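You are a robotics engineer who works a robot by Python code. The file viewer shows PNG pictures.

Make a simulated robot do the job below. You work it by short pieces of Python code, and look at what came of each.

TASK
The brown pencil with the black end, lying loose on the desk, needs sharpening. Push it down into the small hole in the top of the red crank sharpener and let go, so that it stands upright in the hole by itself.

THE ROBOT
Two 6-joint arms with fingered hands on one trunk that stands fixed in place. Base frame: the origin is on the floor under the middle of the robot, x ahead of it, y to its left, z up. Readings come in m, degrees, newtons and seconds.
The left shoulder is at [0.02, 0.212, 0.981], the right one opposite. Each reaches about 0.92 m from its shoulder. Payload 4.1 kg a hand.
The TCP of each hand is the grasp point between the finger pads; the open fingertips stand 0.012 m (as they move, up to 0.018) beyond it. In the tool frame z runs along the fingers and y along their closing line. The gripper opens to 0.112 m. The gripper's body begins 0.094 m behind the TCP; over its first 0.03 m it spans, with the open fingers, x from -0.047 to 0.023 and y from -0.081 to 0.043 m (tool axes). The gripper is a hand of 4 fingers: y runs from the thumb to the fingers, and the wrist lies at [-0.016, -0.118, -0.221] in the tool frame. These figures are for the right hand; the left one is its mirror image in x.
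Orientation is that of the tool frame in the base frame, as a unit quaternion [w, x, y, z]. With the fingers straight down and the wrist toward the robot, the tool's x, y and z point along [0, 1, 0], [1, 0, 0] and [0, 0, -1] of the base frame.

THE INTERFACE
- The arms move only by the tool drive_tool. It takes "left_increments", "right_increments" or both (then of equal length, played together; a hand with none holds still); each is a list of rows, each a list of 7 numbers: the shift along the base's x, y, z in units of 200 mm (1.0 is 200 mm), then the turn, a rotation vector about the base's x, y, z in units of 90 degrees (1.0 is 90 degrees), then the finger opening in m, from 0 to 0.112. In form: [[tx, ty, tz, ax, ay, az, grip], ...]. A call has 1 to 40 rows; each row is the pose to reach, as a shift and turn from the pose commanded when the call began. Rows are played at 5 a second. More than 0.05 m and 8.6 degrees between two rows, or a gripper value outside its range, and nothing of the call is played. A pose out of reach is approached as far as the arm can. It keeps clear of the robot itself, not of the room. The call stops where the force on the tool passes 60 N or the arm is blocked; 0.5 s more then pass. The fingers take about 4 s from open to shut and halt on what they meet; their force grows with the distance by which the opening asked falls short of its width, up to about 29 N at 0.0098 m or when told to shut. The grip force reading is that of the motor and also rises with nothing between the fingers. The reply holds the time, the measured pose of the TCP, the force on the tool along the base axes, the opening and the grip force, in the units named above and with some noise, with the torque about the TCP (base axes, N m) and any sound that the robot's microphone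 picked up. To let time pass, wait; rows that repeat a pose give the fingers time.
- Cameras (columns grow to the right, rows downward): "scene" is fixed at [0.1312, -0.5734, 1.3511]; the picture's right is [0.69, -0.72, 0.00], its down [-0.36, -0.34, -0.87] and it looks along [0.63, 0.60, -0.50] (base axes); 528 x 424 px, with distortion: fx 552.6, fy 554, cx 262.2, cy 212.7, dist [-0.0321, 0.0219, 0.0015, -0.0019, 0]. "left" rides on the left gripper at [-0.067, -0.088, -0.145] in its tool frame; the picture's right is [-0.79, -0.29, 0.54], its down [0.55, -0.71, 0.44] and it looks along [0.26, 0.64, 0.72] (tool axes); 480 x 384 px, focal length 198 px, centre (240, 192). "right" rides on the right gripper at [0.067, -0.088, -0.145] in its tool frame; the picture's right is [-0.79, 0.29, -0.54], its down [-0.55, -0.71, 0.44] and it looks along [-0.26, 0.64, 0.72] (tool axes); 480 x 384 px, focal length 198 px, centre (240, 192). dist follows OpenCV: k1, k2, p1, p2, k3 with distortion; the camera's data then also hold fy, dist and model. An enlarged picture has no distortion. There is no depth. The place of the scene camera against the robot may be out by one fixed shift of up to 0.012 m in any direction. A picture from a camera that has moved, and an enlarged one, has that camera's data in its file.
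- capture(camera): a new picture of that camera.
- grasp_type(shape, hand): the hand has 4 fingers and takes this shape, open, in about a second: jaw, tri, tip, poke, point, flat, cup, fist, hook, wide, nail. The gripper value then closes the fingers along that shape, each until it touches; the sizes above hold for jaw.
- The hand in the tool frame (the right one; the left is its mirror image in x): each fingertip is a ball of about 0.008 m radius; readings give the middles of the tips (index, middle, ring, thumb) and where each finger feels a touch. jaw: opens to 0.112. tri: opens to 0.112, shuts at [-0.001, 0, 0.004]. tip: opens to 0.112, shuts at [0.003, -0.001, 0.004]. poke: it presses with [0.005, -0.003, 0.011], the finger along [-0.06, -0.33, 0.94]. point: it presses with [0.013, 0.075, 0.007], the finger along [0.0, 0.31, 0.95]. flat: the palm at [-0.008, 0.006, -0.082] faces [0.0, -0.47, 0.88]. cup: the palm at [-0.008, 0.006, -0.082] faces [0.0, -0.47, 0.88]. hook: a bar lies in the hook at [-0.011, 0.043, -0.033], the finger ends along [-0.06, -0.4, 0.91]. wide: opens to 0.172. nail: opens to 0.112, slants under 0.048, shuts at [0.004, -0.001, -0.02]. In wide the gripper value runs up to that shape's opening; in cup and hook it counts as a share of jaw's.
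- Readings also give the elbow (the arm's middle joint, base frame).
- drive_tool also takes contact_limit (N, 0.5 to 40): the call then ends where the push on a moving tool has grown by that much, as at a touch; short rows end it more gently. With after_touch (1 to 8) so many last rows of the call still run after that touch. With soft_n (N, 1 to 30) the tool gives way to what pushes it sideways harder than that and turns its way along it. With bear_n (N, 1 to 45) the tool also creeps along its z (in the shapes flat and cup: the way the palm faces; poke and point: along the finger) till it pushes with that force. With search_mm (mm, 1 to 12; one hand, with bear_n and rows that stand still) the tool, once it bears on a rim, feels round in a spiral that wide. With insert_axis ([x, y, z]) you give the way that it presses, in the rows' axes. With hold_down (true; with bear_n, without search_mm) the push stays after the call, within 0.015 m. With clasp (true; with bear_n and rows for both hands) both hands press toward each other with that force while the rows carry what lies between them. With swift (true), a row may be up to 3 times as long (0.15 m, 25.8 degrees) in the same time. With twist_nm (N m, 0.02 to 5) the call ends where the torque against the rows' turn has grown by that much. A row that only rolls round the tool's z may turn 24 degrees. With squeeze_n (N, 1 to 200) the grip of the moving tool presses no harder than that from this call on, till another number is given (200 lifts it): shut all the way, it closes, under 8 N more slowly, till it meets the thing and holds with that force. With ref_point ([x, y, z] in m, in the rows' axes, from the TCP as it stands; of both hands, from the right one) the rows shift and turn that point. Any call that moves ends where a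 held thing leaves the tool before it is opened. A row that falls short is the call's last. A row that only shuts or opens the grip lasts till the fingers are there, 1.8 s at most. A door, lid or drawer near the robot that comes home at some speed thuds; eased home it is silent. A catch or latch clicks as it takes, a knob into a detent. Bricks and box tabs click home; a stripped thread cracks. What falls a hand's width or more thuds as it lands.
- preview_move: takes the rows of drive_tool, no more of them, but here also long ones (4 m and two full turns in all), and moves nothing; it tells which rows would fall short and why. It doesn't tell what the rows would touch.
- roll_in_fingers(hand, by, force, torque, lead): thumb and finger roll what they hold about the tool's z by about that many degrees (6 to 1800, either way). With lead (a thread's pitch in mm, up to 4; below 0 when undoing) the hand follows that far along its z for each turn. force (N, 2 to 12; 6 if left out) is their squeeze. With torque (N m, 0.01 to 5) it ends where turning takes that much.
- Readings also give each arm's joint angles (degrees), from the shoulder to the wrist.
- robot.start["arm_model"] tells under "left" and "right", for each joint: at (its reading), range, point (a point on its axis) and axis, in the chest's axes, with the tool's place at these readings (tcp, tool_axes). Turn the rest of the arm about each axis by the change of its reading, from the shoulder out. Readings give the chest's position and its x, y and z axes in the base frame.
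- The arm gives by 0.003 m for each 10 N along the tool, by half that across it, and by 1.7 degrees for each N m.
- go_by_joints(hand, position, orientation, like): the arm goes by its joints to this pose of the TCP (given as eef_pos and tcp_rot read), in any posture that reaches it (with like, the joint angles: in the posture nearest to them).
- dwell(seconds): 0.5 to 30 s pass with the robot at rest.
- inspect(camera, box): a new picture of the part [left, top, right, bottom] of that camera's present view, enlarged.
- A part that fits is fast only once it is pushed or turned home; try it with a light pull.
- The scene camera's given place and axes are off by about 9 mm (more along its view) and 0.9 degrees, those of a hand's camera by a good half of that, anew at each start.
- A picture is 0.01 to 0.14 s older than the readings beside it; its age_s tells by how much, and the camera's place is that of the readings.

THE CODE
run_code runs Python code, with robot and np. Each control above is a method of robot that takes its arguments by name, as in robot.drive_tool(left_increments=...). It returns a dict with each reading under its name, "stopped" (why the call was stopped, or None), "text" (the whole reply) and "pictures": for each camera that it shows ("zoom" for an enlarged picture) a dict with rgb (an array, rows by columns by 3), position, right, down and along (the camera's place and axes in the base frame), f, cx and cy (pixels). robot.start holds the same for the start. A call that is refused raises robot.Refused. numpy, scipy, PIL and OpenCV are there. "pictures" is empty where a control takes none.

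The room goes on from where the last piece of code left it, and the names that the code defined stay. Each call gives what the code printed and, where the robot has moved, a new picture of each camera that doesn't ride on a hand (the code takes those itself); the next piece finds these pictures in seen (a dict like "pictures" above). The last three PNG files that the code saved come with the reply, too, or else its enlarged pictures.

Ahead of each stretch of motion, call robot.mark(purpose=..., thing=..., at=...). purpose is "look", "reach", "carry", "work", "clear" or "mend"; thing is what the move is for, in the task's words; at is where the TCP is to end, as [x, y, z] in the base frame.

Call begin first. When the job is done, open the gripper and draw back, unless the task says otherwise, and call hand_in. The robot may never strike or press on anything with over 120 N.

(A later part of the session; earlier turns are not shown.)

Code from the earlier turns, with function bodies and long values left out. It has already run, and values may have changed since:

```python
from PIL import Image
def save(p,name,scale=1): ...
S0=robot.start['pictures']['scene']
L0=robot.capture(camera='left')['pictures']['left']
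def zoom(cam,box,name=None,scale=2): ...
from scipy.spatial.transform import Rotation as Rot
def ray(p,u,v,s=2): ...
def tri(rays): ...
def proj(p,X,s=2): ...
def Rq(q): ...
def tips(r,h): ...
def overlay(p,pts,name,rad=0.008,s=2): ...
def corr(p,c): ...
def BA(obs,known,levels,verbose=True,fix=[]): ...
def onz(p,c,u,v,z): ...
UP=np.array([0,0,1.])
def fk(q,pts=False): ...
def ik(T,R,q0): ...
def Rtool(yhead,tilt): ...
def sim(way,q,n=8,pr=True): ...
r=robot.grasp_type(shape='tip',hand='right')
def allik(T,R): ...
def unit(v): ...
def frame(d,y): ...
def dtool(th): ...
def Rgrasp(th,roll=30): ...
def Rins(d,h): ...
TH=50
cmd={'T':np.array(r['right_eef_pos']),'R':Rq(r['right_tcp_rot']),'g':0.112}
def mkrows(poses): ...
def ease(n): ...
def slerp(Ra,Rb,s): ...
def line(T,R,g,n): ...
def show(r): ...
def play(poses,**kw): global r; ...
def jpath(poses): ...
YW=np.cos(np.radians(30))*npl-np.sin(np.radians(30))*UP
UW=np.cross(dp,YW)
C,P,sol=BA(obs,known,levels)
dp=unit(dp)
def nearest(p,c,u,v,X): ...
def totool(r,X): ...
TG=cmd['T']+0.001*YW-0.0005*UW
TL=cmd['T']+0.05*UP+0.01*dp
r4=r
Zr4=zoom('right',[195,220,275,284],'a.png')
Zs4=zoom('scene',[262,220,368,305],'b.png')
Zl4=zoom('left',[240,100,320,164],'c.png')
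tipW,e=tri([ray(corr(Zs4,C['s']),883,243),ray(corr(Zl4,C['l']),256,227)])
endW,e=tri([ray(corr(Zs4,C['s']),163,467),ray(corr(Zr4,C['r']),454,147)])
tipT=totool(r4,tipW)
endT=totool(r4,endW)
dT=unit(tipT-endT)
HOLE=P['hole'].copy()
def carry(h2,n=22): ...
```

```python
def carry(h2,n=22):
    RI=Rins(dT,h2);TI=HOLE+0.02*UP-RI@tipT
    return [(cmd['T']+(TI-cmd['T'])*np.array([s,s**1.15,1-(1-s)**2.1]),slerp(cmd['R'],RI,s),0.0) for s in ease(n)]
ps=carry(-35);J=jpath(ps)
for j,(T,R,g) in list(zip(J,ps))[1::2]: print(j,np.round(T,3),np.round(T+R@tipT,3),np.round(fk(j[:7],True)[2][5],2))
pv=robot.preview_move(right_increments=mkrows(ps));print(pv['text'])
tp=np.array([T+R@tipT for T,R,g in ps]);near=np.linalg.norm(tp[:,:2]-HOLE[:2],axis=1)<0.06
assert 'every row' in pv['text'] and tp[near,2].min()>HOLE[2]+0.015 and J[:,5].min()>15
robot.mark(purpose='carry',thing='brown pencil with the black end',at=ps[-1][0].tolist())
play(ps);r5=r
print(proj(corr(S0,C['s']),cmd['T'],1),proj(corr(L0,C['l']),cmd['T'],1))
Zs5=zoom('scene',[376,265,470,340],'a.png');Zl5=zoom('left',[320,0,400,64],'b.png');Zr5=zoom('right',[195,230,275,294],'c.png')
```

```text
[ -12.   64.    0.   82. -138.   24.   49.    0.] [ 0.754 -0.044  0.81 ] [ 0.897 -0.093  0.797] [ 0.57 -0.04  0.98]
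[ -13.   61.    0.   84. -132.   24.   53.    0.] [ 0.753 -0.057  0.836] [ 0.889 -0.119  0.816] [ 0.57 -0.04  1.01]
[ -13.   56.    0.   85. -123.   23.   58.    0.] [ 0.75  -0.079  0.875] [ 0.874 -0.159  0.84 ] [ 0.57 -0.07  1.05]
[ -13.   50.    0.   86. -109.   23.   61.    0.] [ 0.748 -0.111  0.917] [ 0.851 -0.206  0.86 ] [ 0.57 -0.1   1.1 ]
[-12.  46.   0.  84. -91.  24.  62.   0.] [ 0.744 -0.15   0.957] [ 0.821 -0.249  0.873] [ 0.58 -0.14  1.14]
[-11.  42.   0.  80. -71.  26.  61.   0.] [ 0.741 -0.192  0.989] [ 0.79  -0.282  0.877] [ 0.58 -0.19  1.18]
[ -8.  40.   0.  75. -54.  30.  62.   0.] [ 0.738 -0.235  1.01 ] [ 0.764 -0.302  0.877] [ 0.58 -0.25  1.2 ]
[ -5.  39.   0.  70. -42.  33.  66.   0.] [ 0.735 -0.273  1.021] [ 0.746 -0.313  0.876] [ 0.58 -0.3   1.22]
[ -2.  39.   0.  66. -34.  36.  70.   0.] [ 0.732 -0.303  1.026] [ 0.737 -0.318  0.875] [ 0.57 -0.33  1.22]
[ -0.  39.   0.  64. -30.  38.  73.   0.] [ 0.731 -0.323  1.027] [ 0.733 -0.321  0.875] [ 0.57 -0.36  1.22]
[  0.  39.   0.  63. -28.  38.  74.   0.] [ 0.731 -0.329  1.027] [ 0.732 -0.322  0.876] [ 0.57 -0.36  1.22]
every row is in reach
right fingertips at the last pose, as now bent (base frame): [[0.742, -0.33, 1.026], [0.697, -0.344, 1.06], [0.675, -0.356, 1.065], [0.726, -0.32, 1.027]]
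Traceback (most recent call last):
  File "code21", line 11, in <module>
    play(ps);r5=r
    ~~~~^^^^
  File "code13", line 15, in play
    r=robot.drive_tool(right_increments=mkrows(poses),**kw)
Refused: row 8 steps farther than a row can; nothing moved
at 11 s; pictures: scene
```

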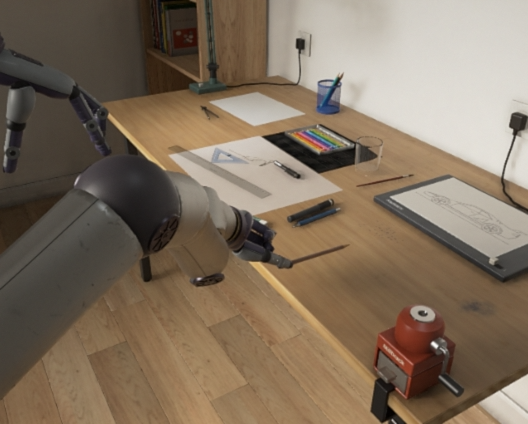

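```python
ang=np.degrees(Rot.from_matrix(ps[-1][1]@cmd['R'].T).magnitude());n=int(np.ceil(ang*np.pi/2/8.2));print(ang,n)
ps=carry(-35,n)
robot.mark(purpose='carry',thing='brown pencil with the black end',at=ps[-1][0].tolist())
play(ps);r5=r
print(proj(corr(S0,C['s']),cmd['T'],1),proj(corr(L0,C['l']),cmd['T'],1))
Zs5=zoom('scene',[376,265,470,340],'a.png');Zl5=zoom('left',[320,0,400,64],'b.png');Zr5=zoom('right',[195,230,275,294],'c.png')
```

```text
151.47253733634076 30
time: 16.9
right_eef_pos: [0.7306, -0.3299, 1.0269]
right_tcp_rot: [-0.202, 0.899, 0.292, 0.256]
right_ft_force: [0.1, -0.4, -0.3]
right_torque: [0.01, 0.0, 0.0]
right_grip_width: 0.0039
right_finger_force: 9.9
right_shape: tip
right_fingertips: [[0.007, 0.0073, 0.0039], [-0.0101, -0.0196, -0.0535], [-0.0276, -0.0241, -0.0629], [0.0006, -0.0102, 0.002]]
right_touch: [[0.0058, 0.0028, 0.0045], -, -, [0.0028, -0.0048, 0.0036]]
right_joint angles: [0.5, 38.8, 0.0, 63.2, -28.2, 38.3, 73.8]
right_elbow: [0.2827, -0.3063, 1.231]
right joints allow a turn about the tool's z of: [20.0, -20.0]
stopped None
[447.6016 209.1892] [350.1709 -47.4116]
scene [376, 265, 470, 340] (425, 528, 3) {'position': array([ 0.1312, -0.5734,  1.3511]), 'right': array([ 0.6907, -0.7231,  0.    ]), 'down': array([-0.3612, -0.345 , -0.8663]), 'along': array([ 0.6265,  0.5984, -0.4995]), 'f': 3065.9, 'cx': -633.1, 'cy': -286.6, 'age_s': 0.046}
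left [320, 0, 400, 64] (384, 480, 3) {'position': array([0.3487, 0.0702, 1.2002]), 'right': array([-0.4703, -0.7002, -0.5371]), 'down': array([-0.5566,  0.7076, -0.4353]), 'along': array([ 0.6849,  0.0942, -0.7225]), 'f': 1187.3, 'cx': -480.0, 'cy': 1152.0, 'age_s': 0.025}
right [195, 230, 275, 294] (384, 480, 3) {'position': array([ 0.671 , -0.3103,  1.1989]), 'right': array([-0.5565, -0.8256, -0.093 ]), 'down': array([-0.685 ,  0.5194, -0.5109]), 'along': array([ 0.4701, -0.2206, -0.8546]), 'f': 1187.3, 'cx': 270.0, 'cy': -228.0, 'age_s': 0.019}
at 17 s; pictures: scene, a.png, b.png, c.png
```

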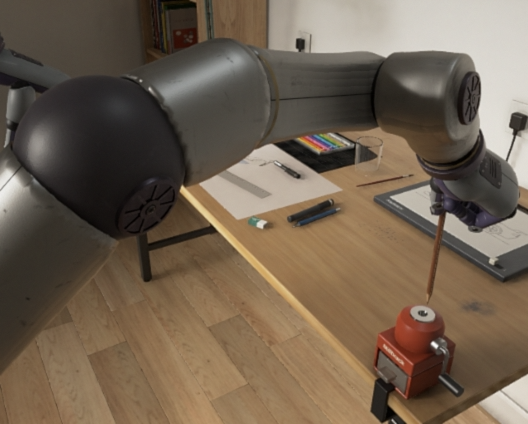

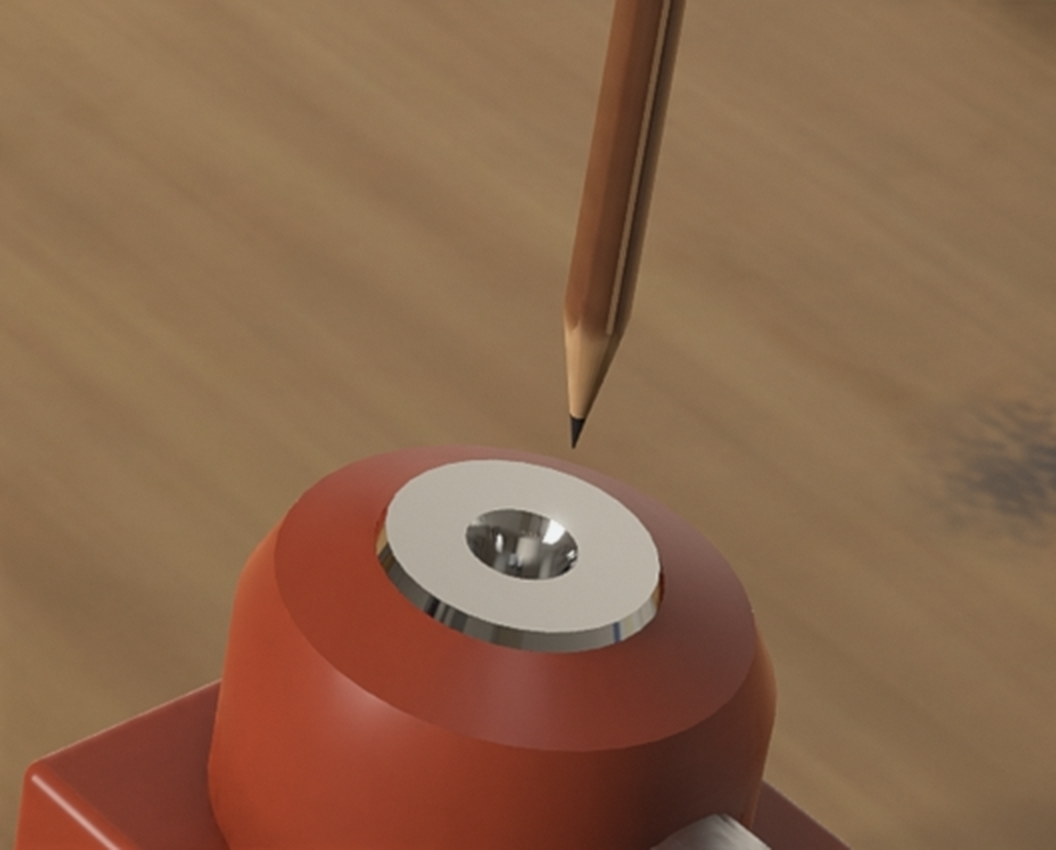

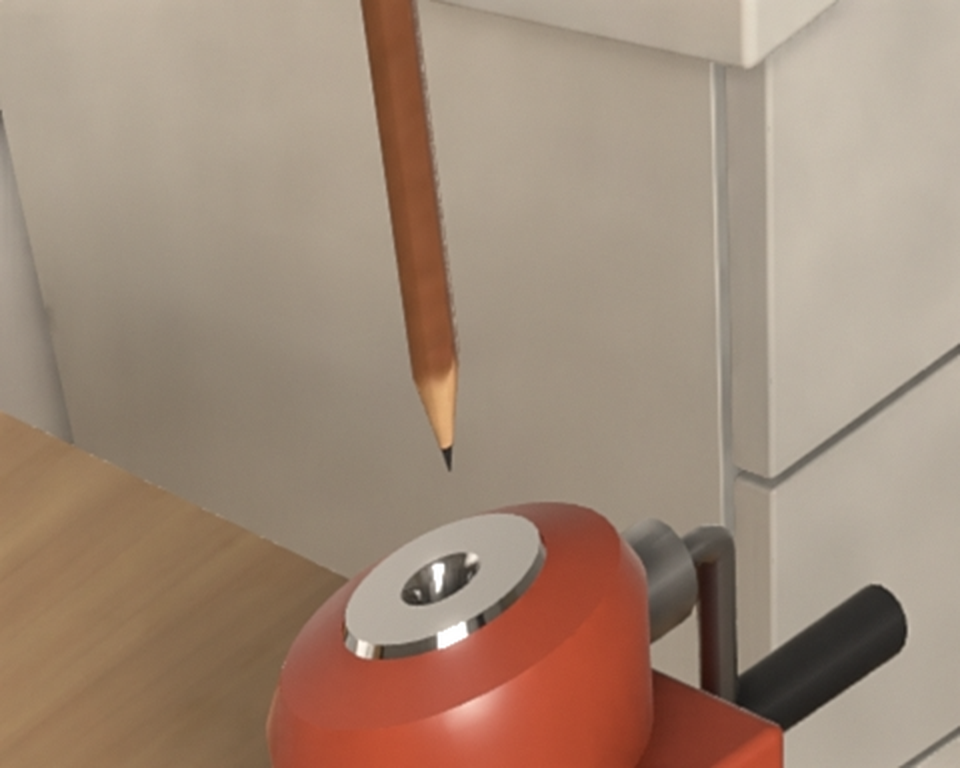

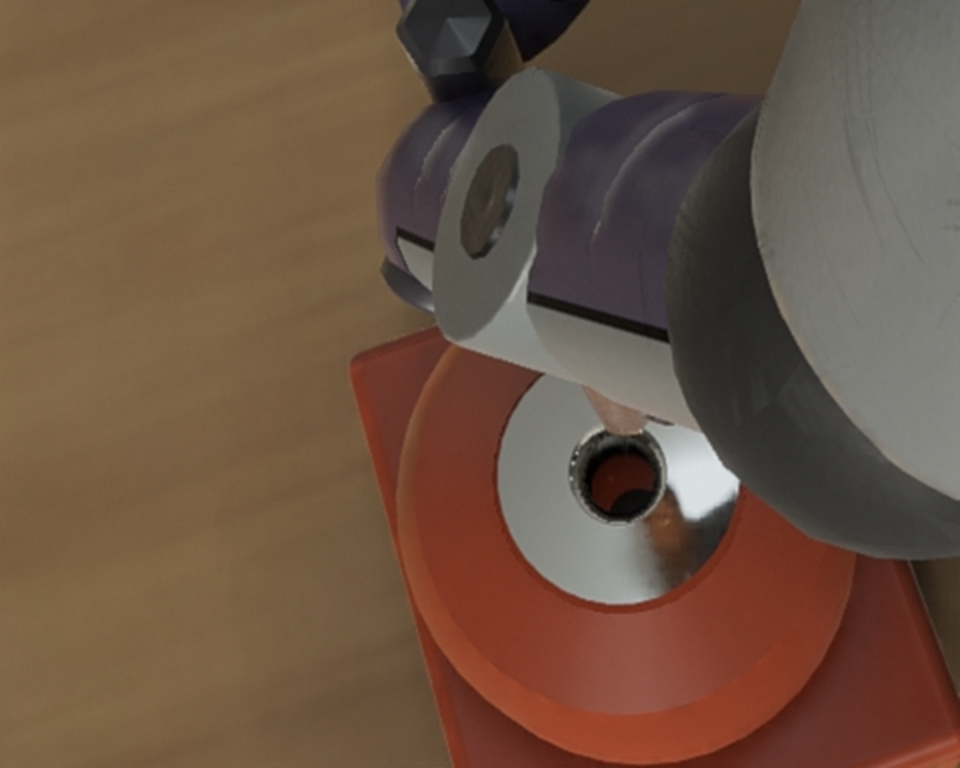

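```python
Zs5b=zoom('scene',[395,190,485,262],'a.png')
cs=corr(Zs5,C['s']);cl=corr(Zl5,C['l']);cr=corr(Zr5,C['r'])
tipW,e=tri([ray(cs,573,450),ray(cl,450.5,473)]);print('tip',tipW,e)
H,e=tri([ray(cs,522,544),ray(cl,441,579)]);print('hole',H,e,tipW-H,proj(cr,H))
print(tri([ray(cs,522,544),ray(cl,441,579),ray(cr,618,474)]))
def axis2(views):
    N=[unit(np.cross(ray(p,*a)[1],ray(p,*b)[1])) for p,a,b in views]
    d=np.linalg.svd(np.array(N))[2][-1];return d if d[2]<0 else -d
dW=axis2([(cs,(573,450),(650.5,0)),(cl,(450.5,473),(390,0))]);print('axis',dW,np.degrees(np.arccos(-dW[2])))
endW=tipW-dW*0.166;print('end',endW,proj(cr,endW),proj(corr(Zs5b,C['s']),endW),'from hand',np.array(r5['right_eef_pos'])+Rq(r5['right_tcp_rot'])@endT)
```

```text
scene [395, 190, 485, 262] (425, 528, 3) {'position': array([ 0.1312, -0.5734,  1.3511]), 'right': array([ 0.6907, -0.7231,  0.    ]), 'down': array([-0.3612, -0.345 , -0.8663]), 'along': array([ 0.6265,  0.5984, -0.4995]), 'f': 3200.0, 'cx': -771.4, 'cy': 135.9, 'age_s': 0.046}
tip [ 0.7316 -0.3268  0.8736] [0.0001 0.0001]
hole [ 0.732  -0.3223  0.8557] [0.0001 0.0001] [-0.0004 -0.0045  0.0179] [607.7571 469.2357]
(array([ 0.7312, -0.3226,  0.856 ]), array([0.0004, 0.0007, 0.0008]))
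axis [-0.0099 -0.0174 -0.9998] 1.1473536031764295
end [ 0.7332 -0.3239  1.0396] [435.106   18.6854] [589.5981 102.0917] from hand [ 0.7321 -0.3229  1.0415]
at 17 s; pictures: a.png
```

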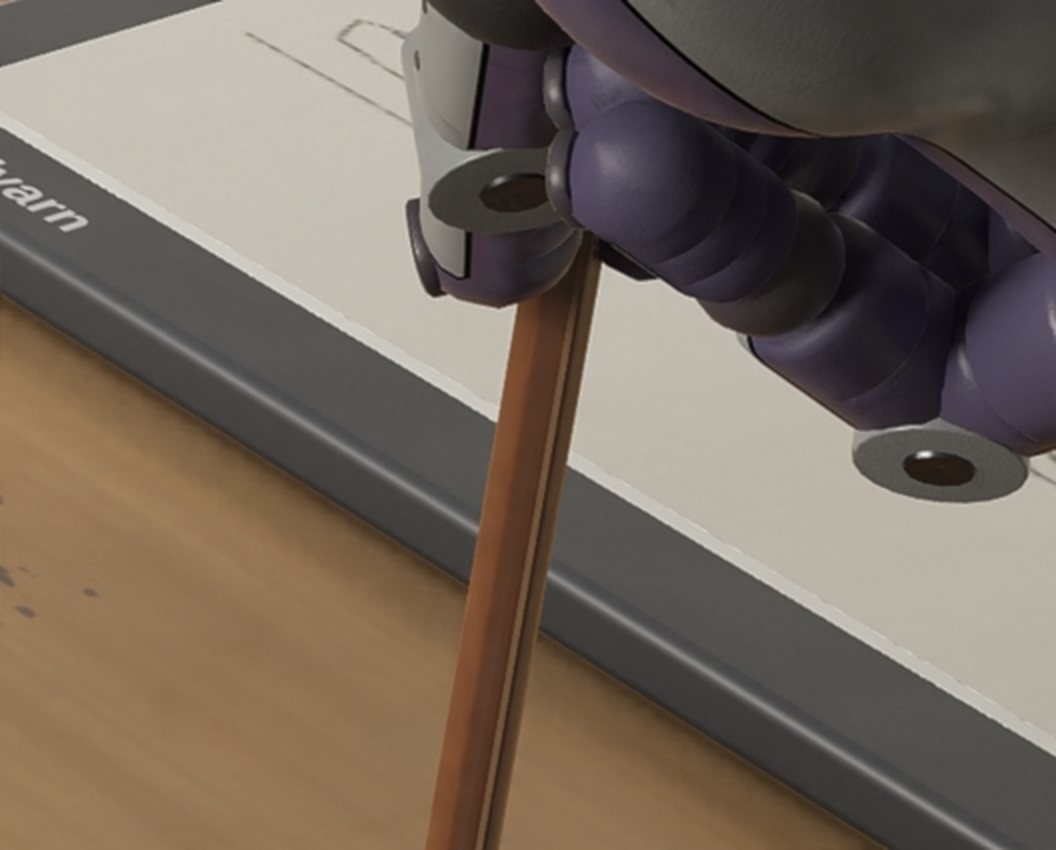

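```python
dR=Rot.from_rotvec(np.cross(dW,-UP)).as_matrix()
off=tipW-cmd['T']
RI=dR@cmd['R'];TI=H-0.007*UP-dR@off
ps=[(cmd['T']+(TI-cmd['T'])*np.array([min(1,2*s),min(1,2*s),s]),slerp(cmd['R'],RI,min(1,2*s)),0.0) for s in ease(7)]
robot.mark(purpose='carry',thing='brown pencil into the hole of the red crank sharpener',at=TI.tolist())
play(ps,contact_limit=4);r6=r
Zs6=zoom('scene',[376,265,470,340],'a.png');Zl6=zoom('left',[320,0,400,64],'b.png');Zr6=zoom('right',[195,220,275,284],'c.png')
for z in(0,0.012,0.07): print(proj(cs,H+z*UP),proj(cl,H+z*UP))
```

```text
time: 19.0
right_eef_pos: [0.7301, -0.3284, 1.006]
right_tcp_rot: [-0.206, 0.896, 0.291, 0.267]
right_ft_force: [0.1, -0.2, 2.6]
right_torque: [0.02, -0.03, 0.0]
right_grip_width: 0.0039
right_finger_force: 9.3
right_shape: tip
right_fingertips: [[0.007, 0.0073, 0.0039], [-0.0101, -0.0196, -0.0535], [-0.0276, -0.0241, -0.0629], [0.0015, -0.0109, 0.0028]]
right_touch: [[0.0056, 0.0021, 0.004], -, -, [0.0025, -0.0051, 0.0037]]
right_joint angles: [1.6, 38.2, 0.0, 69.3, -30.4, 31.9, 77.2]
right_elbow: [0.2786, -0.3099, 1.2293]
right joints allow a turn about the tool's z of: [30.0, -20.0]
stopped in row 7 (right hand): the force on the tool changed by as much as was asked; the commanded pose now lies on the row's line, as far along as the tool got
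stopped stopped in row 7 (right hand): the force on the tool changed by as much as was asked; the commanded pose now lies on the row's line, as far along as the tool got
scene [376, 265, 470, 340] (425, 528, 3) {'position': array([ 0.1312, -0.5734,  1.3511]), 'right': array([ 0.6907, -0.7231,  0.    ]), 'down': array([-0.3612, -0.345 , -0.8663]), 'along': array([ 0.6265,  0.5984, -0.4995]), 'f': 3065.9, 'cx': -633.1, 'cy': -286.6, 'age_s': 0.039}
left [320, 0, 400, 64] (384, 480, 3) {'position': array([0.3486, 0.0703, 1.2002]), 'right': array([-0.4703, -0.7002, -0.5371]), 'down': array([-0.5566,  0.7077, -0.4353]), 'along': array([ 0.6849,  0.0943, -0.7225]), 'f': 1187.3, 'cx': -480.0, 'cy': 1152.0, 'age_s': 0.052}
right [195, 220, 275, 284] (384, 480, 3) {'position': array([ 0.6682, -0.3102,  1.1779]), 'right': array([-0.5585, -0.821 , -0.1188]), 'down': array([-0.672 ,  0.5318, -0.5155]), 'along': array([ 0.4863, -0.208 , -0.8486]), 'f': 1187.3, 'cx': 270.0, 'cy': -168.0, 'age_s': 0.046}
[521.3981 544.5779] [440.3132 578.5482]
[535.1945 470.0583] [433.8332 520.1345]
[604.9457  93.3059] [398.7844 204.1895]
at 19 s; pictures: scene, a.png, b.png, c.png
```

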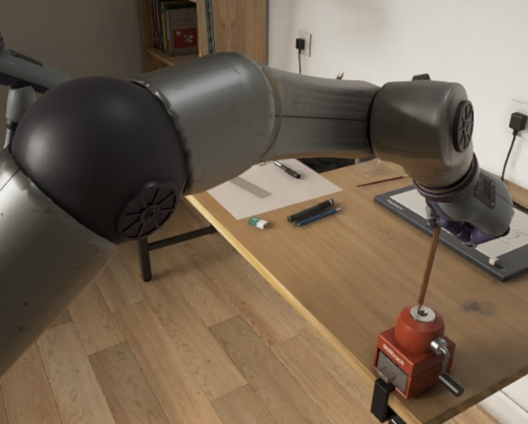

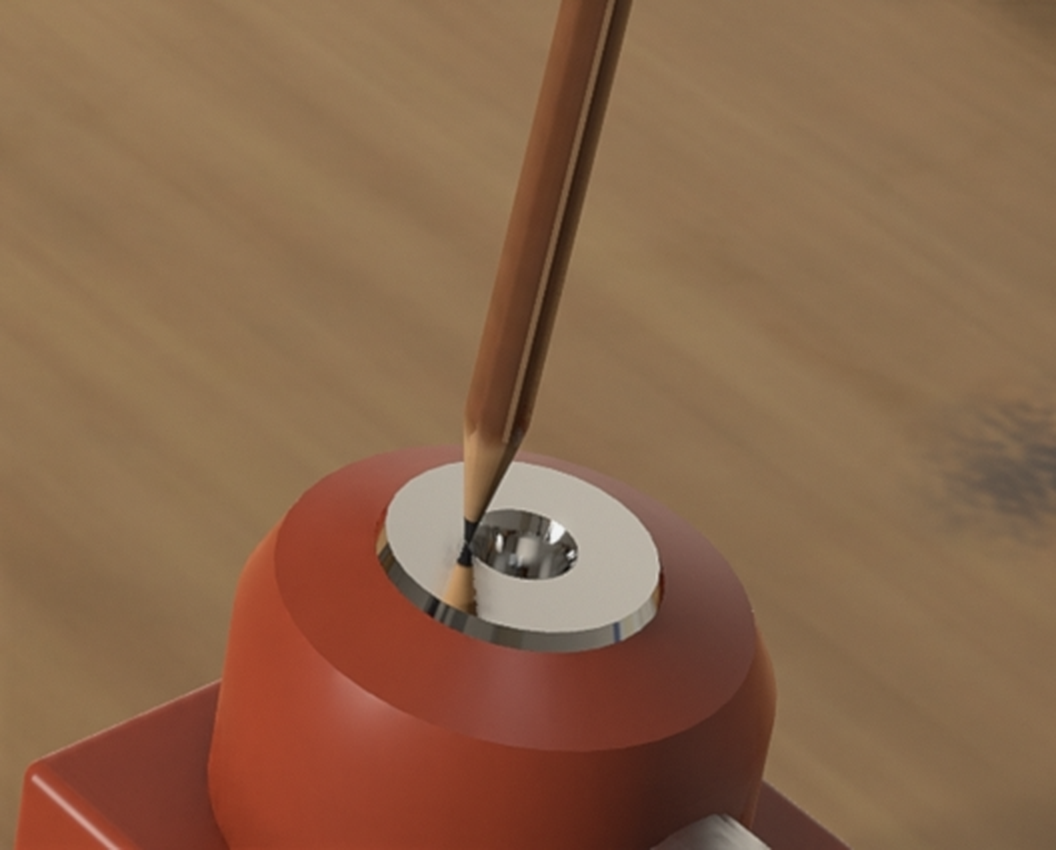

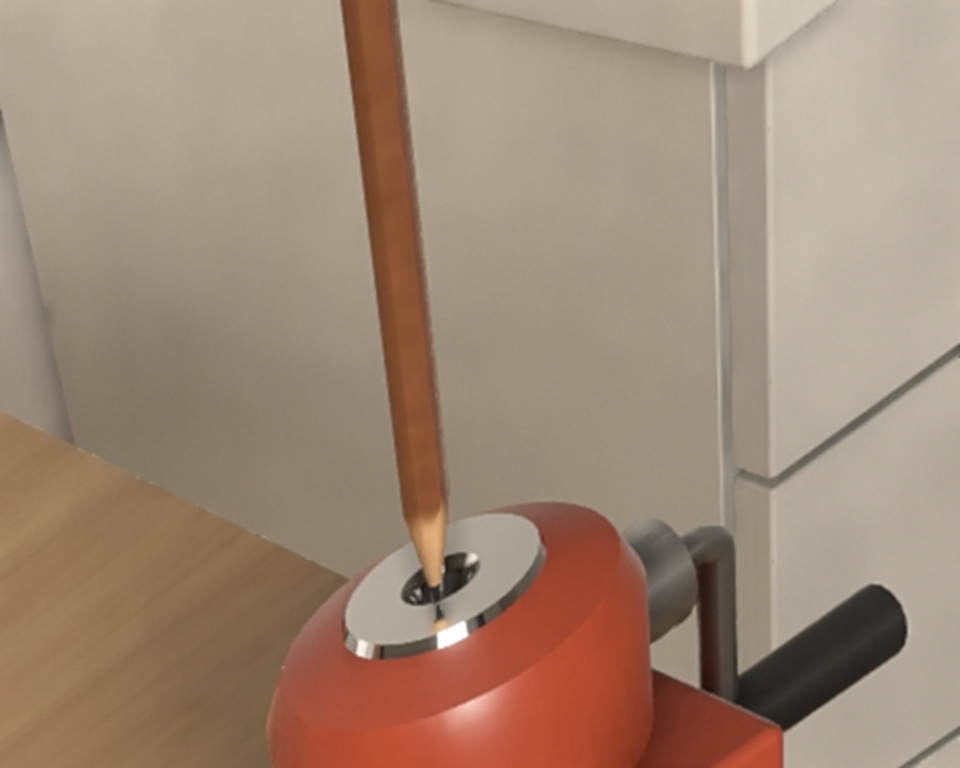

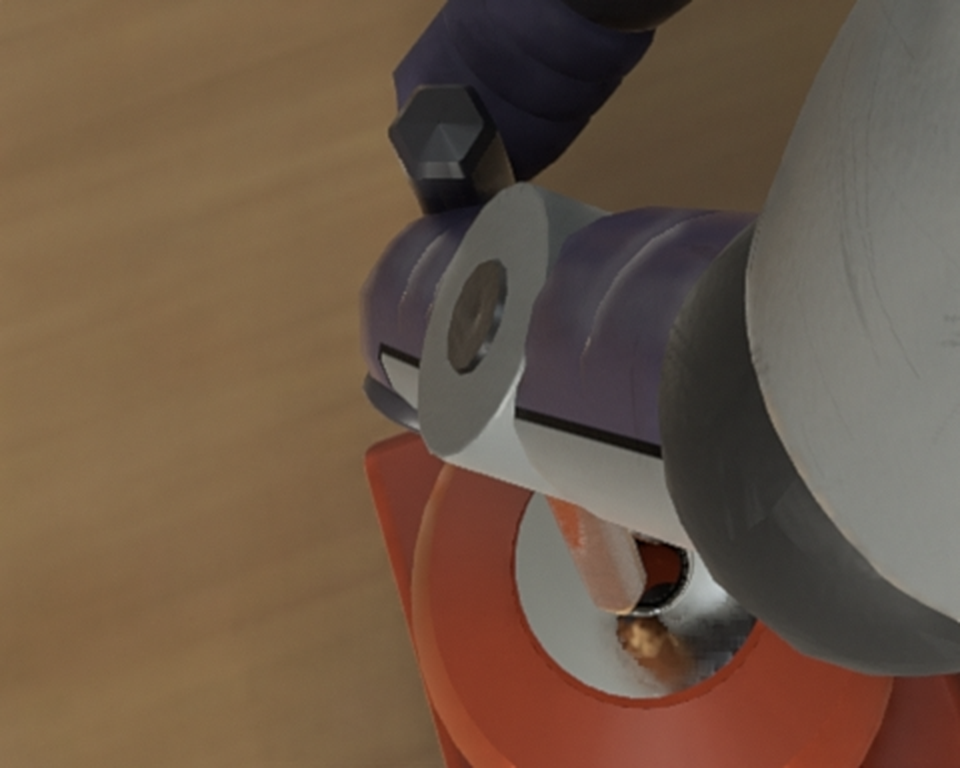

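```python
def camF(p): return np.array(p['position']),np.stack([p['right'],p['down'],p['along']],1)
def rigid(pa,pb,X):
    oa,Ba=camF(pa);ob,Bb=camF(pb);return ob+Bb@np.linalg.inv(Ba)@(X-oa)
tip5,d5=tipW.copy(),dW.copy()
tipW,e=tri([ray(cs,468,545),ray(cl,437,604)]);print('tip',tipW,e,tipW-H)
dW=axis2([(cs,(468,545),(596,0)),(cl,(437,604),(370,0))]);print('axis',dW,np.degrees(np.arccos(-dW[2])))
print('rigid tip',rigid(Zr5,Zr6,tip5)-H,'rigid end',rigid(Zr5,Zr6,tip5-0.152*d5)-H,'now',tipW-0.152*dW-H)
print('hand turn',Rot.from_matrix(camF(Zr6)[1]@camF(Zr5)[1].T).as_rotvec(degrees=True),'asked',Rot.from_matrix(dR).as_rotvec(degrees=True))
for rr,X in((r4,None),(r5,tip5),(r6,tipW)):
    print(tipT if X is None else totool(rr,X))
print(TI,Rot.from_matrix(Rq(r6['right_tcp_rot'])@RI.T).as_rotvec(degrees=True))
```

```text
tip [ 0.7282 -0.317   0.8549] [0. 0.] [-0.0038  0.0053 -0.0008]
axis [-0.029   0.0315 -0.9991] 2.4550281223754764
rigid tip [ 0.0033  0.001  -0.002 ] rigid end [0.0017 0.001  0.15  ] now [0.0006 0.0005 0.1511]
hand turn [ 1.0062 -1.1641 -0.2853] asked [ 0.9988 -0.5646  0.    ]
[-0.0835  0.0287  0.1229]
[-0.0867  0.031   0.1226]
[-0.0869  0.0226  0.1221]
[ 0.7294 -0.3275  1.0018] [-0.3565 -0.582  -0.0409]
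at 19 s; pictures: none, as the robot has not moved
```

```python
T=cmd['T']+np.array([0.0005,-0.002,0.005])
robot.mark(purpose='mend',thing='brown pencil over the hole of the red crank sharpener',at=T.tolist())
play([(cmd['T']+[0,0,0.003],cmd['R'],0.0),(T,cmd['R'],0.0)]);r7=r
def look():
    global Zs,Zl,Zr,cs,cl
    Zs=robot.inspect(camera='scene',box=[376,265,470,340])['pictures']['zoom']
    Zl=robot.inspect(camera='left',box=[320,0,400,64])['pictures']['zoom']
    Zr=robot.inspect(camera='right',box=[195,220,275,284])['pictures']['zoom']
    cs=corr(Zs,C['s']);cl=corr(Zl,C['l'])
    save(Zs,'a.png',2);save(Zl,'b.png',2);save(Zr,'c.png',2)
look();Zr7=Zr
```

```text
time: 19.7
right_eef_pos: [0.7309, -0.3299, 1.0116]
right_tcp_rot: [-0.21, 0.895, 0.289, 0.266]
right_ft_force: [-0.5, 0.5, 0.4]
right_torque: [0.03, 0.0, -0.02]
right_grip_width: 0.0041
right_finger_force: 10.4
right_shape: tip
right_fingertips: [[0.007, 0.0073, 0.0039], [-0.0101, -0.0196, -0.0535], [-0.0276, -0.0241, -0.0629], [0.0012, -0.0106, 0.003]]
right_touch: [[0.005, 0.0014, 0.0038], -, -, [0.0031, -0.0048, 0.005]]
right_joint angles: [1.5, 38.6, 0.0, 66.8, -28.3, 34.0, 75.2]
right_elbow: [0.2822, -0.3088, 1.2302]
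right joints allow a turn about the tool's z of: [30.0, -20.0]
stopped None
at 20 s; pictures: scene, a.png, b.png, c.png
```

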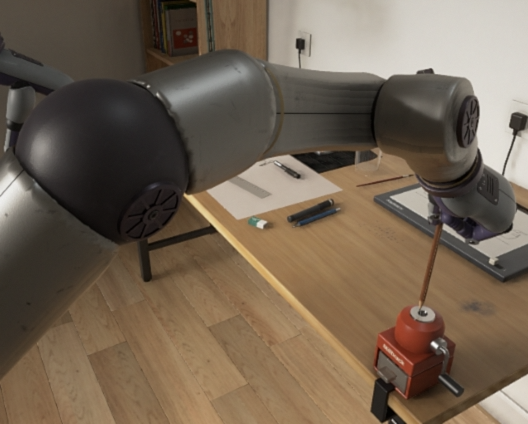

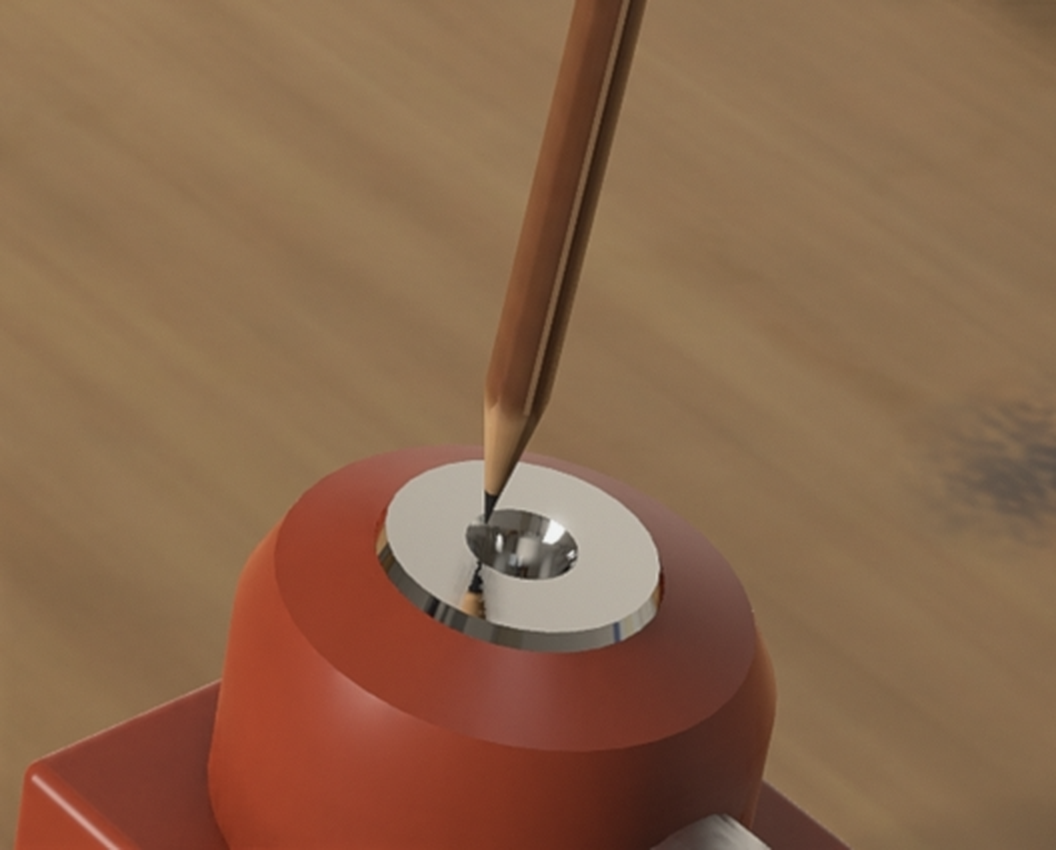

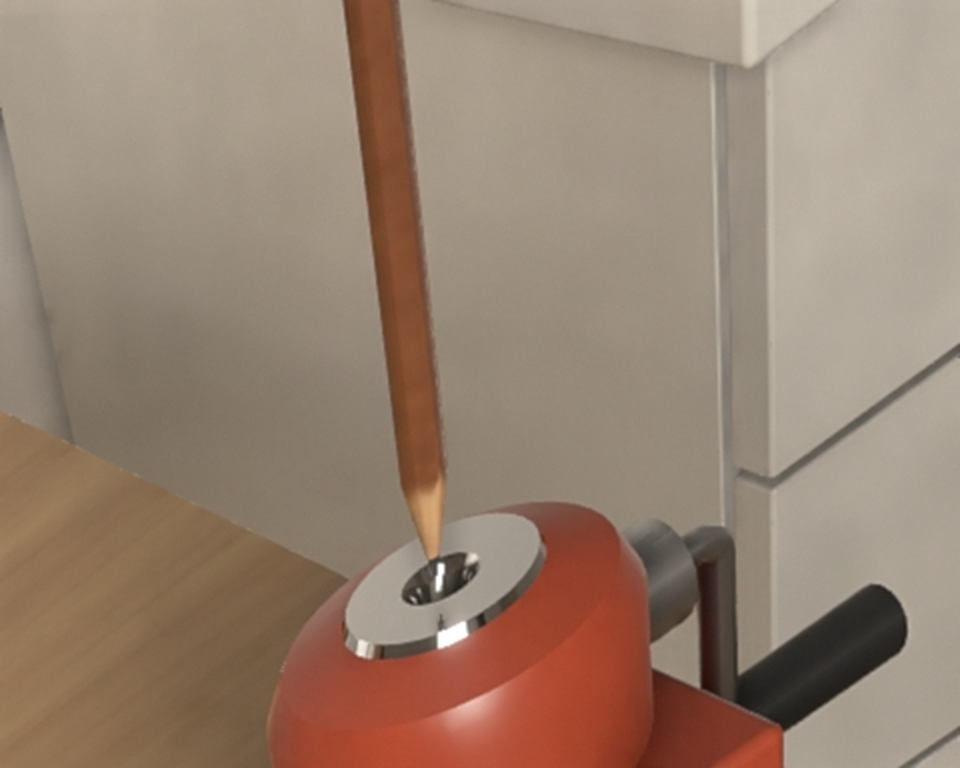

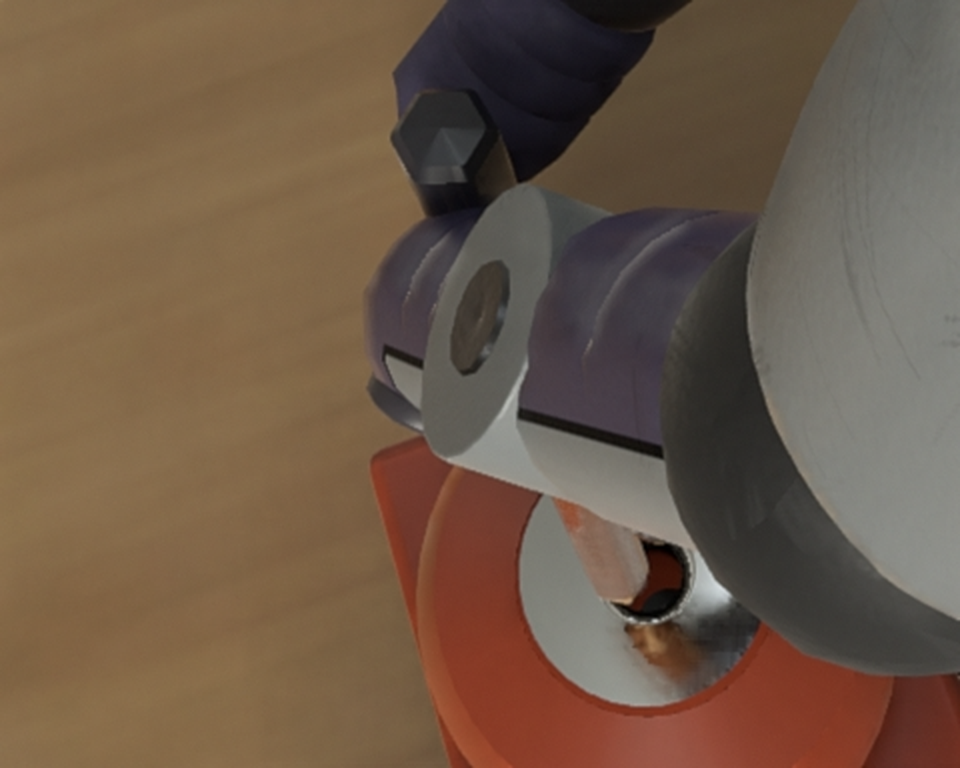

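```python
tipW,e=tri([ray(cs,485,524),ray(cl,435,581)]);print('tip',tipW,e,tipW-H)
dW=axis2([(cs,(485,524),(609.5,0)),(cl,(435,581),(371.5,0))]);print('axis',dW,np.degrees(np.arccos(-dW[2])),'pinch',tipW-0.152*dW-H)
print('hand turn',Rot.from_matrix(camF(Zr7)[1]@camF(Zr6)[1].T).as_rotvec(degrees=True),rigid(Zr6,Zr7,H+[-0.0038,0.0053,-0.0008])-H)
def crop(p,cx,cy,w,name,k=8):
    Image.fromarray(p['rgb']).crop((cx-w,cy-w,cx+w,cy+w)).resize((2*w*k,2*w*k),Image.BICUBIC).save(name)
crop(Zs,255,250,55,'a.png');crop(Zl,218,275,55,'b.png')
```

```text
tip [ 0.7293 -0.3183  0.8585] [0.0001 0.0001] [-0.0027  0.004   0.0028]
axis [-0.0285  0.0329 -0.9991] 2.4947684143869067 pinch [ 0.0017 -0.001   0.1546]
hand turn [0.2348 0.4469 0.0648] [-0.0047  0.0035  0.0032]
at 20 s; pictures: a.png, b.png
```

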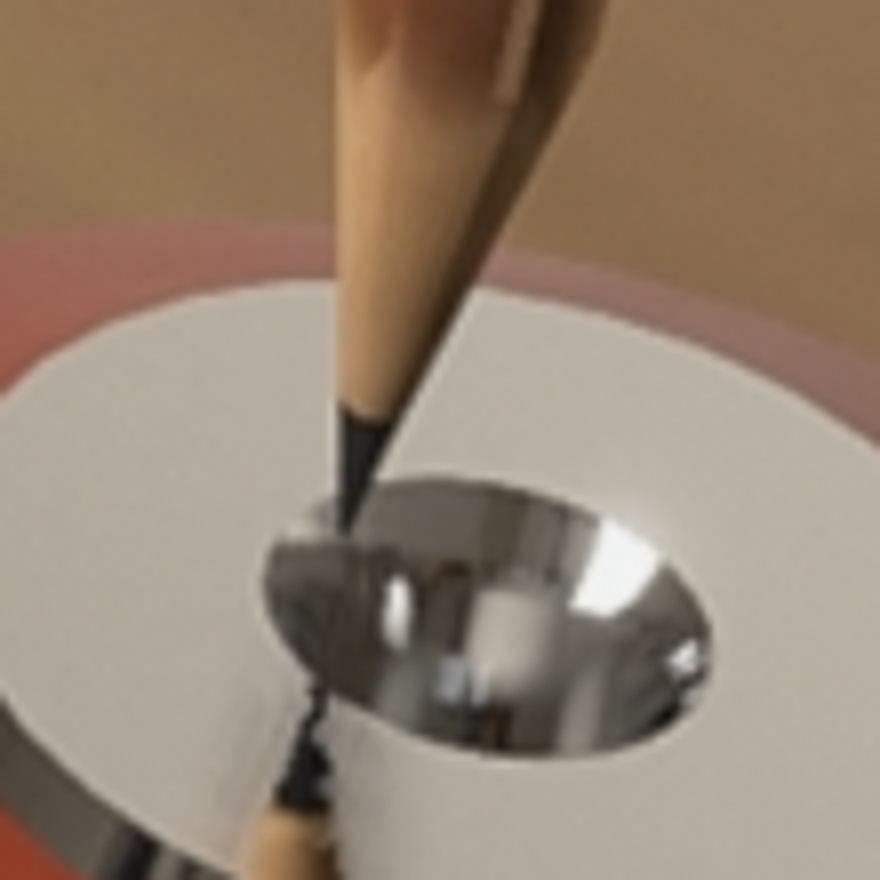

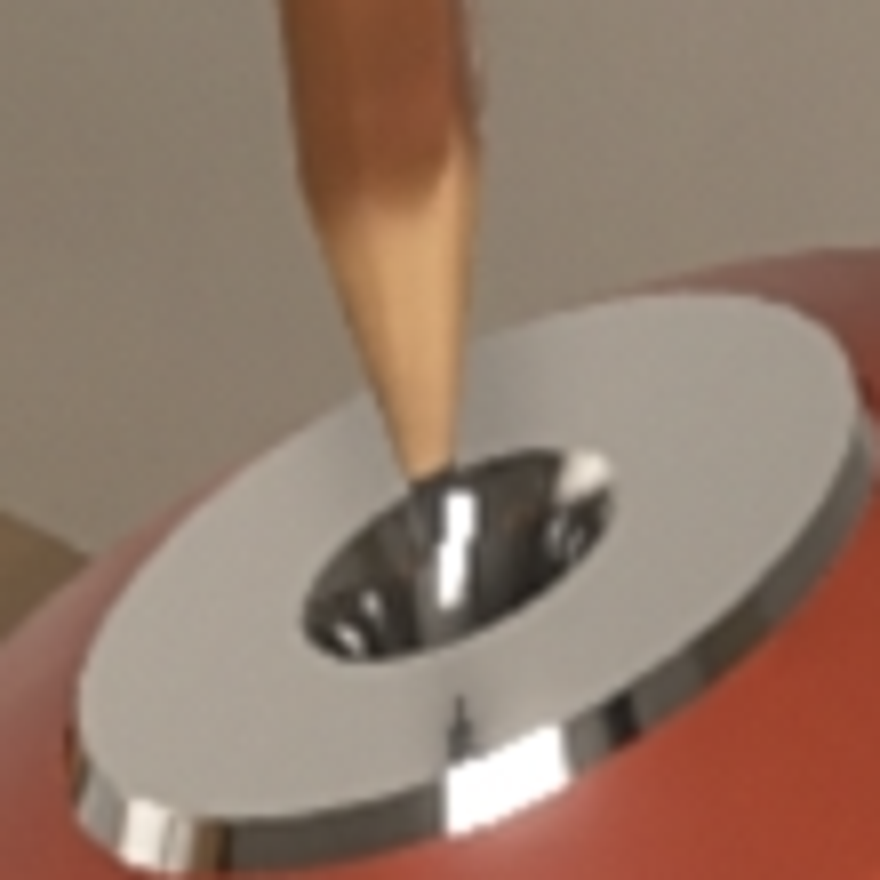

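```python
dR=Rot.from_rotvec(np.cross(dW,-UP)).as_matrix()
off=tipW-cmd['T']
RI=dR@cmd['R'];TI=H+0.0022*UP-dR@off
robot.mark(purpose='mend',thing='brown pencil over the hole of the red crank sharpener',at=TI.tolist())
play(line(TI,RI,0.0,4));r8=r
look();Zr8=Zr
print('hand turn',Rot.from_matrix(camF(Zr8)[1]@camF(Zr7)[1].T).as_rotvec(degrees=True),Rot.from_matrix(dR).as_rotvec(degrees=True),rigid(Zr7,Zr8,tipW)-H)
for z in(0,0.002,0.0065,0.07): print(proj(cs,H+z*UP),proj(cl,H+z*UP))
```

```text
time: 21.0
right_eef_pos: [0.7291, -0.3278, 1.0121]
right_tcp_rot: [-0.192, 0.895, 0.296, 0.272]
right_ft_force: [0.6, -0.2, -1.4]
right_torque: [0.01, 0.04, -0.01]
right_grip_width: 0.0041
right_finger_force: 9.9
right_shape: tip
right_fingertips: [[0.007, 0.0073, 0.0039], [-0.0101, -0.0196, -0.0535], [-0.0276, -0.0241, -0.0629], [0.0012, -0.0106, 0.003]]
right_touch: [[0.0046, 0.0014, 0.0039], -, -, [0.0028, -0.0049, 0.0043]]
right_joint angles: [1.4, 37.1, 0.0, 72.0, -34.4, 29.7, 80.4]
right_elbow: [0.2721, -0.3127, 1.2393]
right joints allow a turn about the tool's z of: [30.0, -20.0]
stopped None
hand turn [-1.6725 -1.4677 -0.0217] [-1.8854 -1.6326  0.    ] [-0.0014  0.0001  0.0016]
[521.3981 544.5779] [440.4326 578.0386]
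[523.6831 532.2361] [439.3693 568.45  ]
[528.8452 504.3532] [436.9531 546.6605]
[604.9457  93.3059] [398.9137 203.6235]
at 21 s; pictures: scene, a.png, b.png, c.png
```

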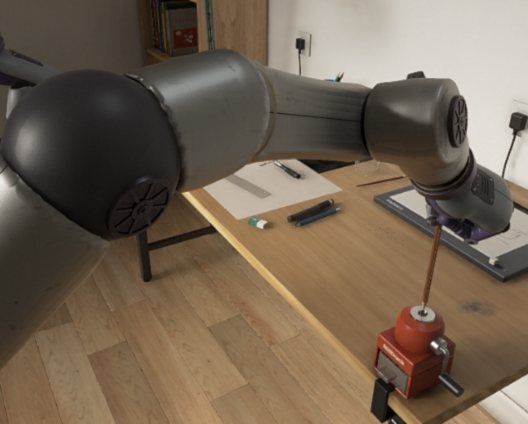

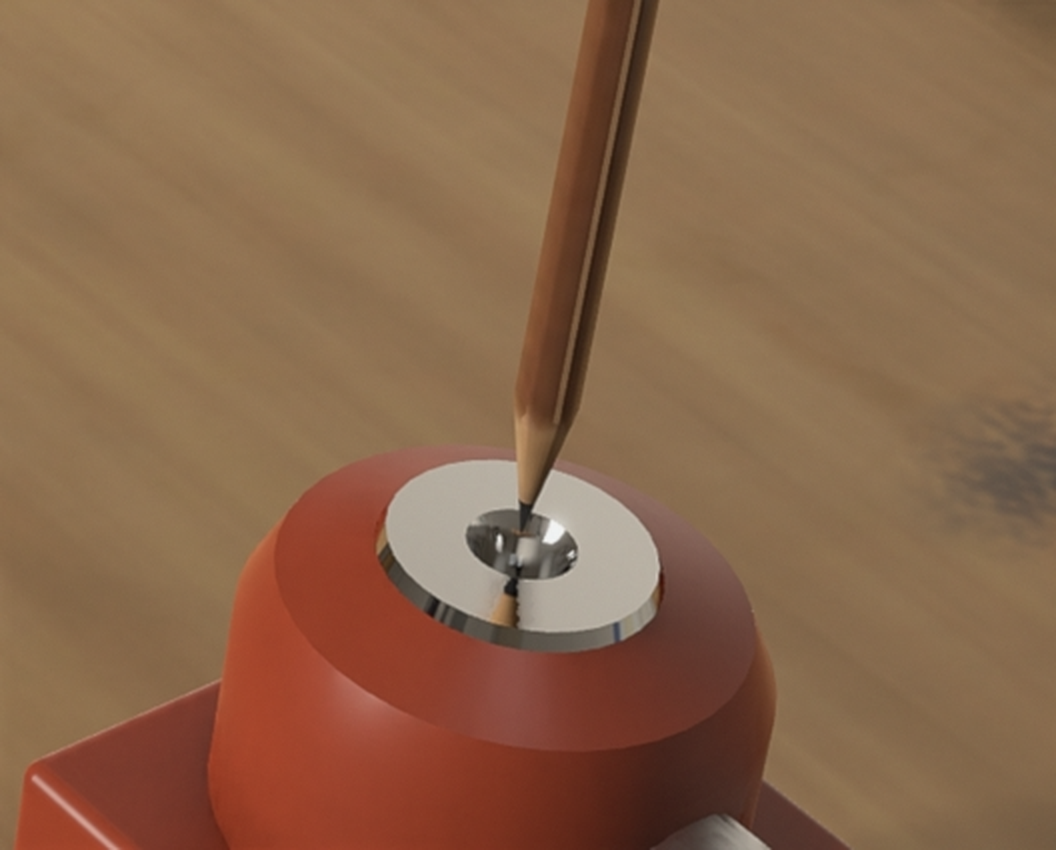

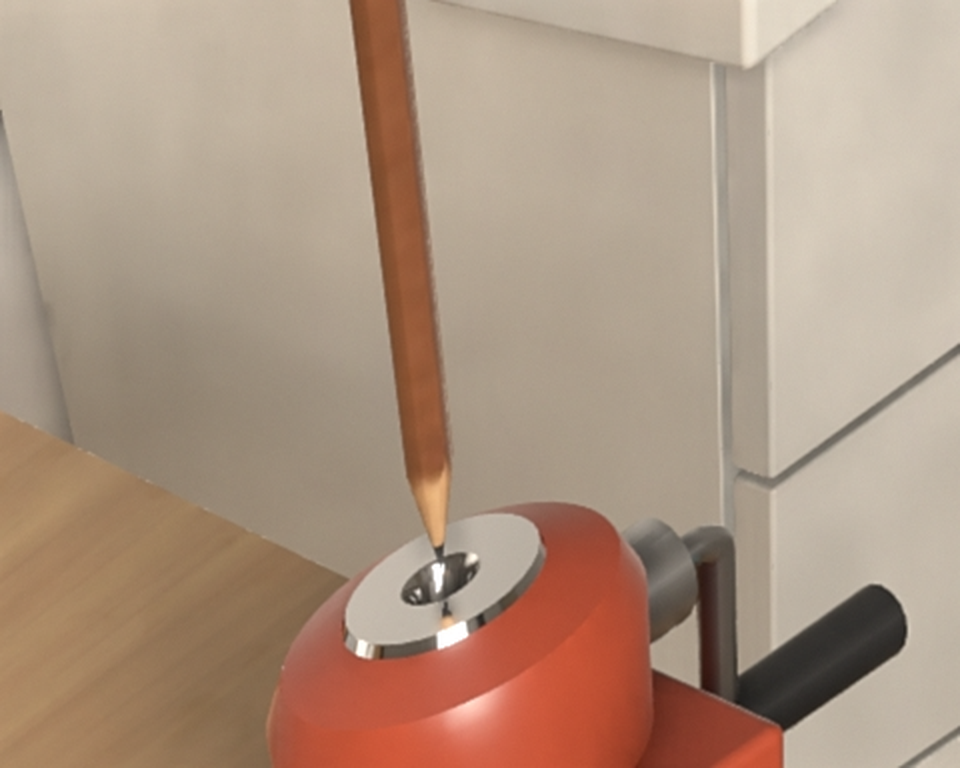

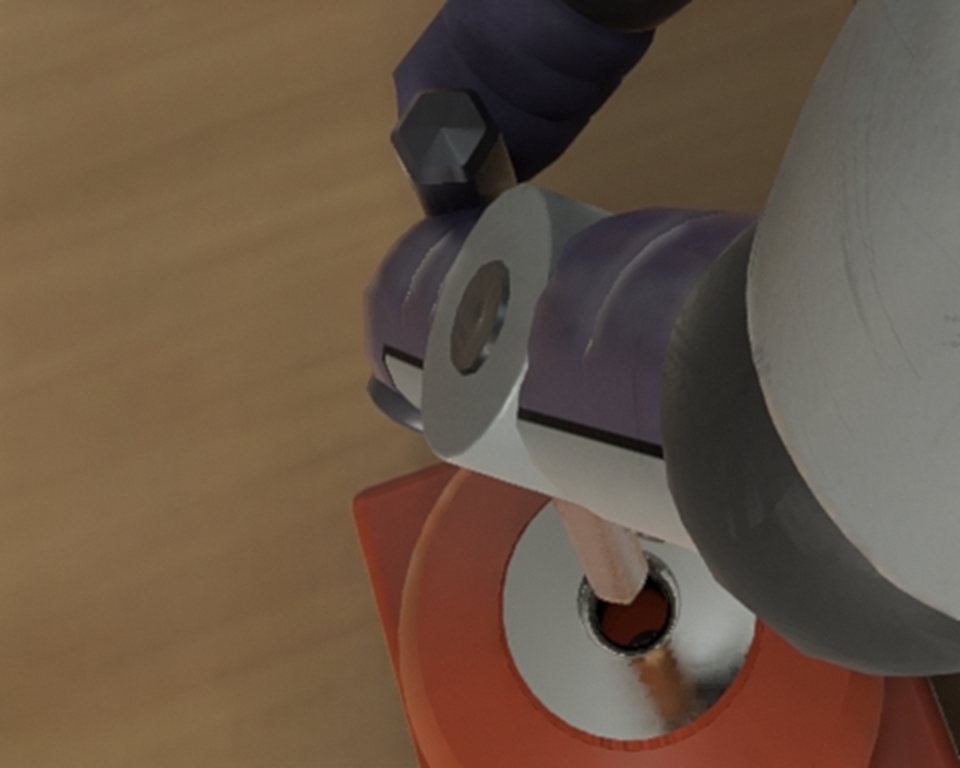

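```python
tipW,e=tri([ray(cs,522,535),ray(cl,442,569)]);print('tip',e,tipW-H)
dW=axis2([(cs,(522,535),(623.5,0)),(cl,(442,569),(378.5,0))]);print('axis',dW,'pinch',tipW-0.152*dW-H)
tip8=tipW.copy();T8=cmd['T'].copy()
lat=np.r_[(H-tipW)[:2]*0.6,0]
zs=[0.001,0.002,0.0035,0.005,0.007,0.009]+list(np.arange(0.012,0.0625,0.003))
ps=[(T8+lat-z*UP,cmd['R'],0.0) for z in zs]
robot.mark(purpose='work',thing='push the brown pencil down into the hole of the red crank sharpener',at=ps[-1][0].tolist())
play(ps,contact_limit=4);r9=r
look();Zr9=Zr;print('tip if rigid',rigid(Zr8,Zr9,tip8)-H)
```

```text
tip [0. 0.] [-0.0005 -0.      0.0019]
axis [-0.0038  0.0022 -1.    ] pinch [ 0.0001 -0.0004  0.1539]
time: 25.7
right_eef_pos: [0.7305, -0.3285, 0.9642]
right_tcp_rot: [-0.192, 0.895, 0.296, 0.273]
right_ft_force: [0.0, 0.1, 1.8]
right_torque: [0.0, 0.02, -0.02]
right_grip_width: 0.0039
right_finger_force: 10.1
right_shape: tip
right_fingertips: [[0.007, 0.0073, 0.0039], [-0.0101, -0.0196, -0.0535], [-0.0276, -0.0241, -0.0629], [0.0012, -0.0106, 0.003]]
right_touch: [[0.0051, 0.0026, 0.0044], -, -, [0.0024, -0.0051, 0.0033]]
right_joint angles: [3.8, 38.4, 0.0, 79.8, -43.8, 21.1, 89.8]
right_elbow: [0.2792, -0.3212, 1.2288]
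right joints allow a turn about the tool's z of: [40.0, -100.0]
stopped in row 21 (right hand): the force on the tool changed by as much as was asked; the commanded pose now lies on the row's line, as far along as the tool got
stopped stopped in row 21 (right hand): the force on the tool changed by as much as was asked; the commanded pose now lies on the row's line, as far along as the tool got
tip if rigid [-0.0004  0.0006 -0.0442]
at 26 s; pictures: scene, a.png, b.png, c.png
```

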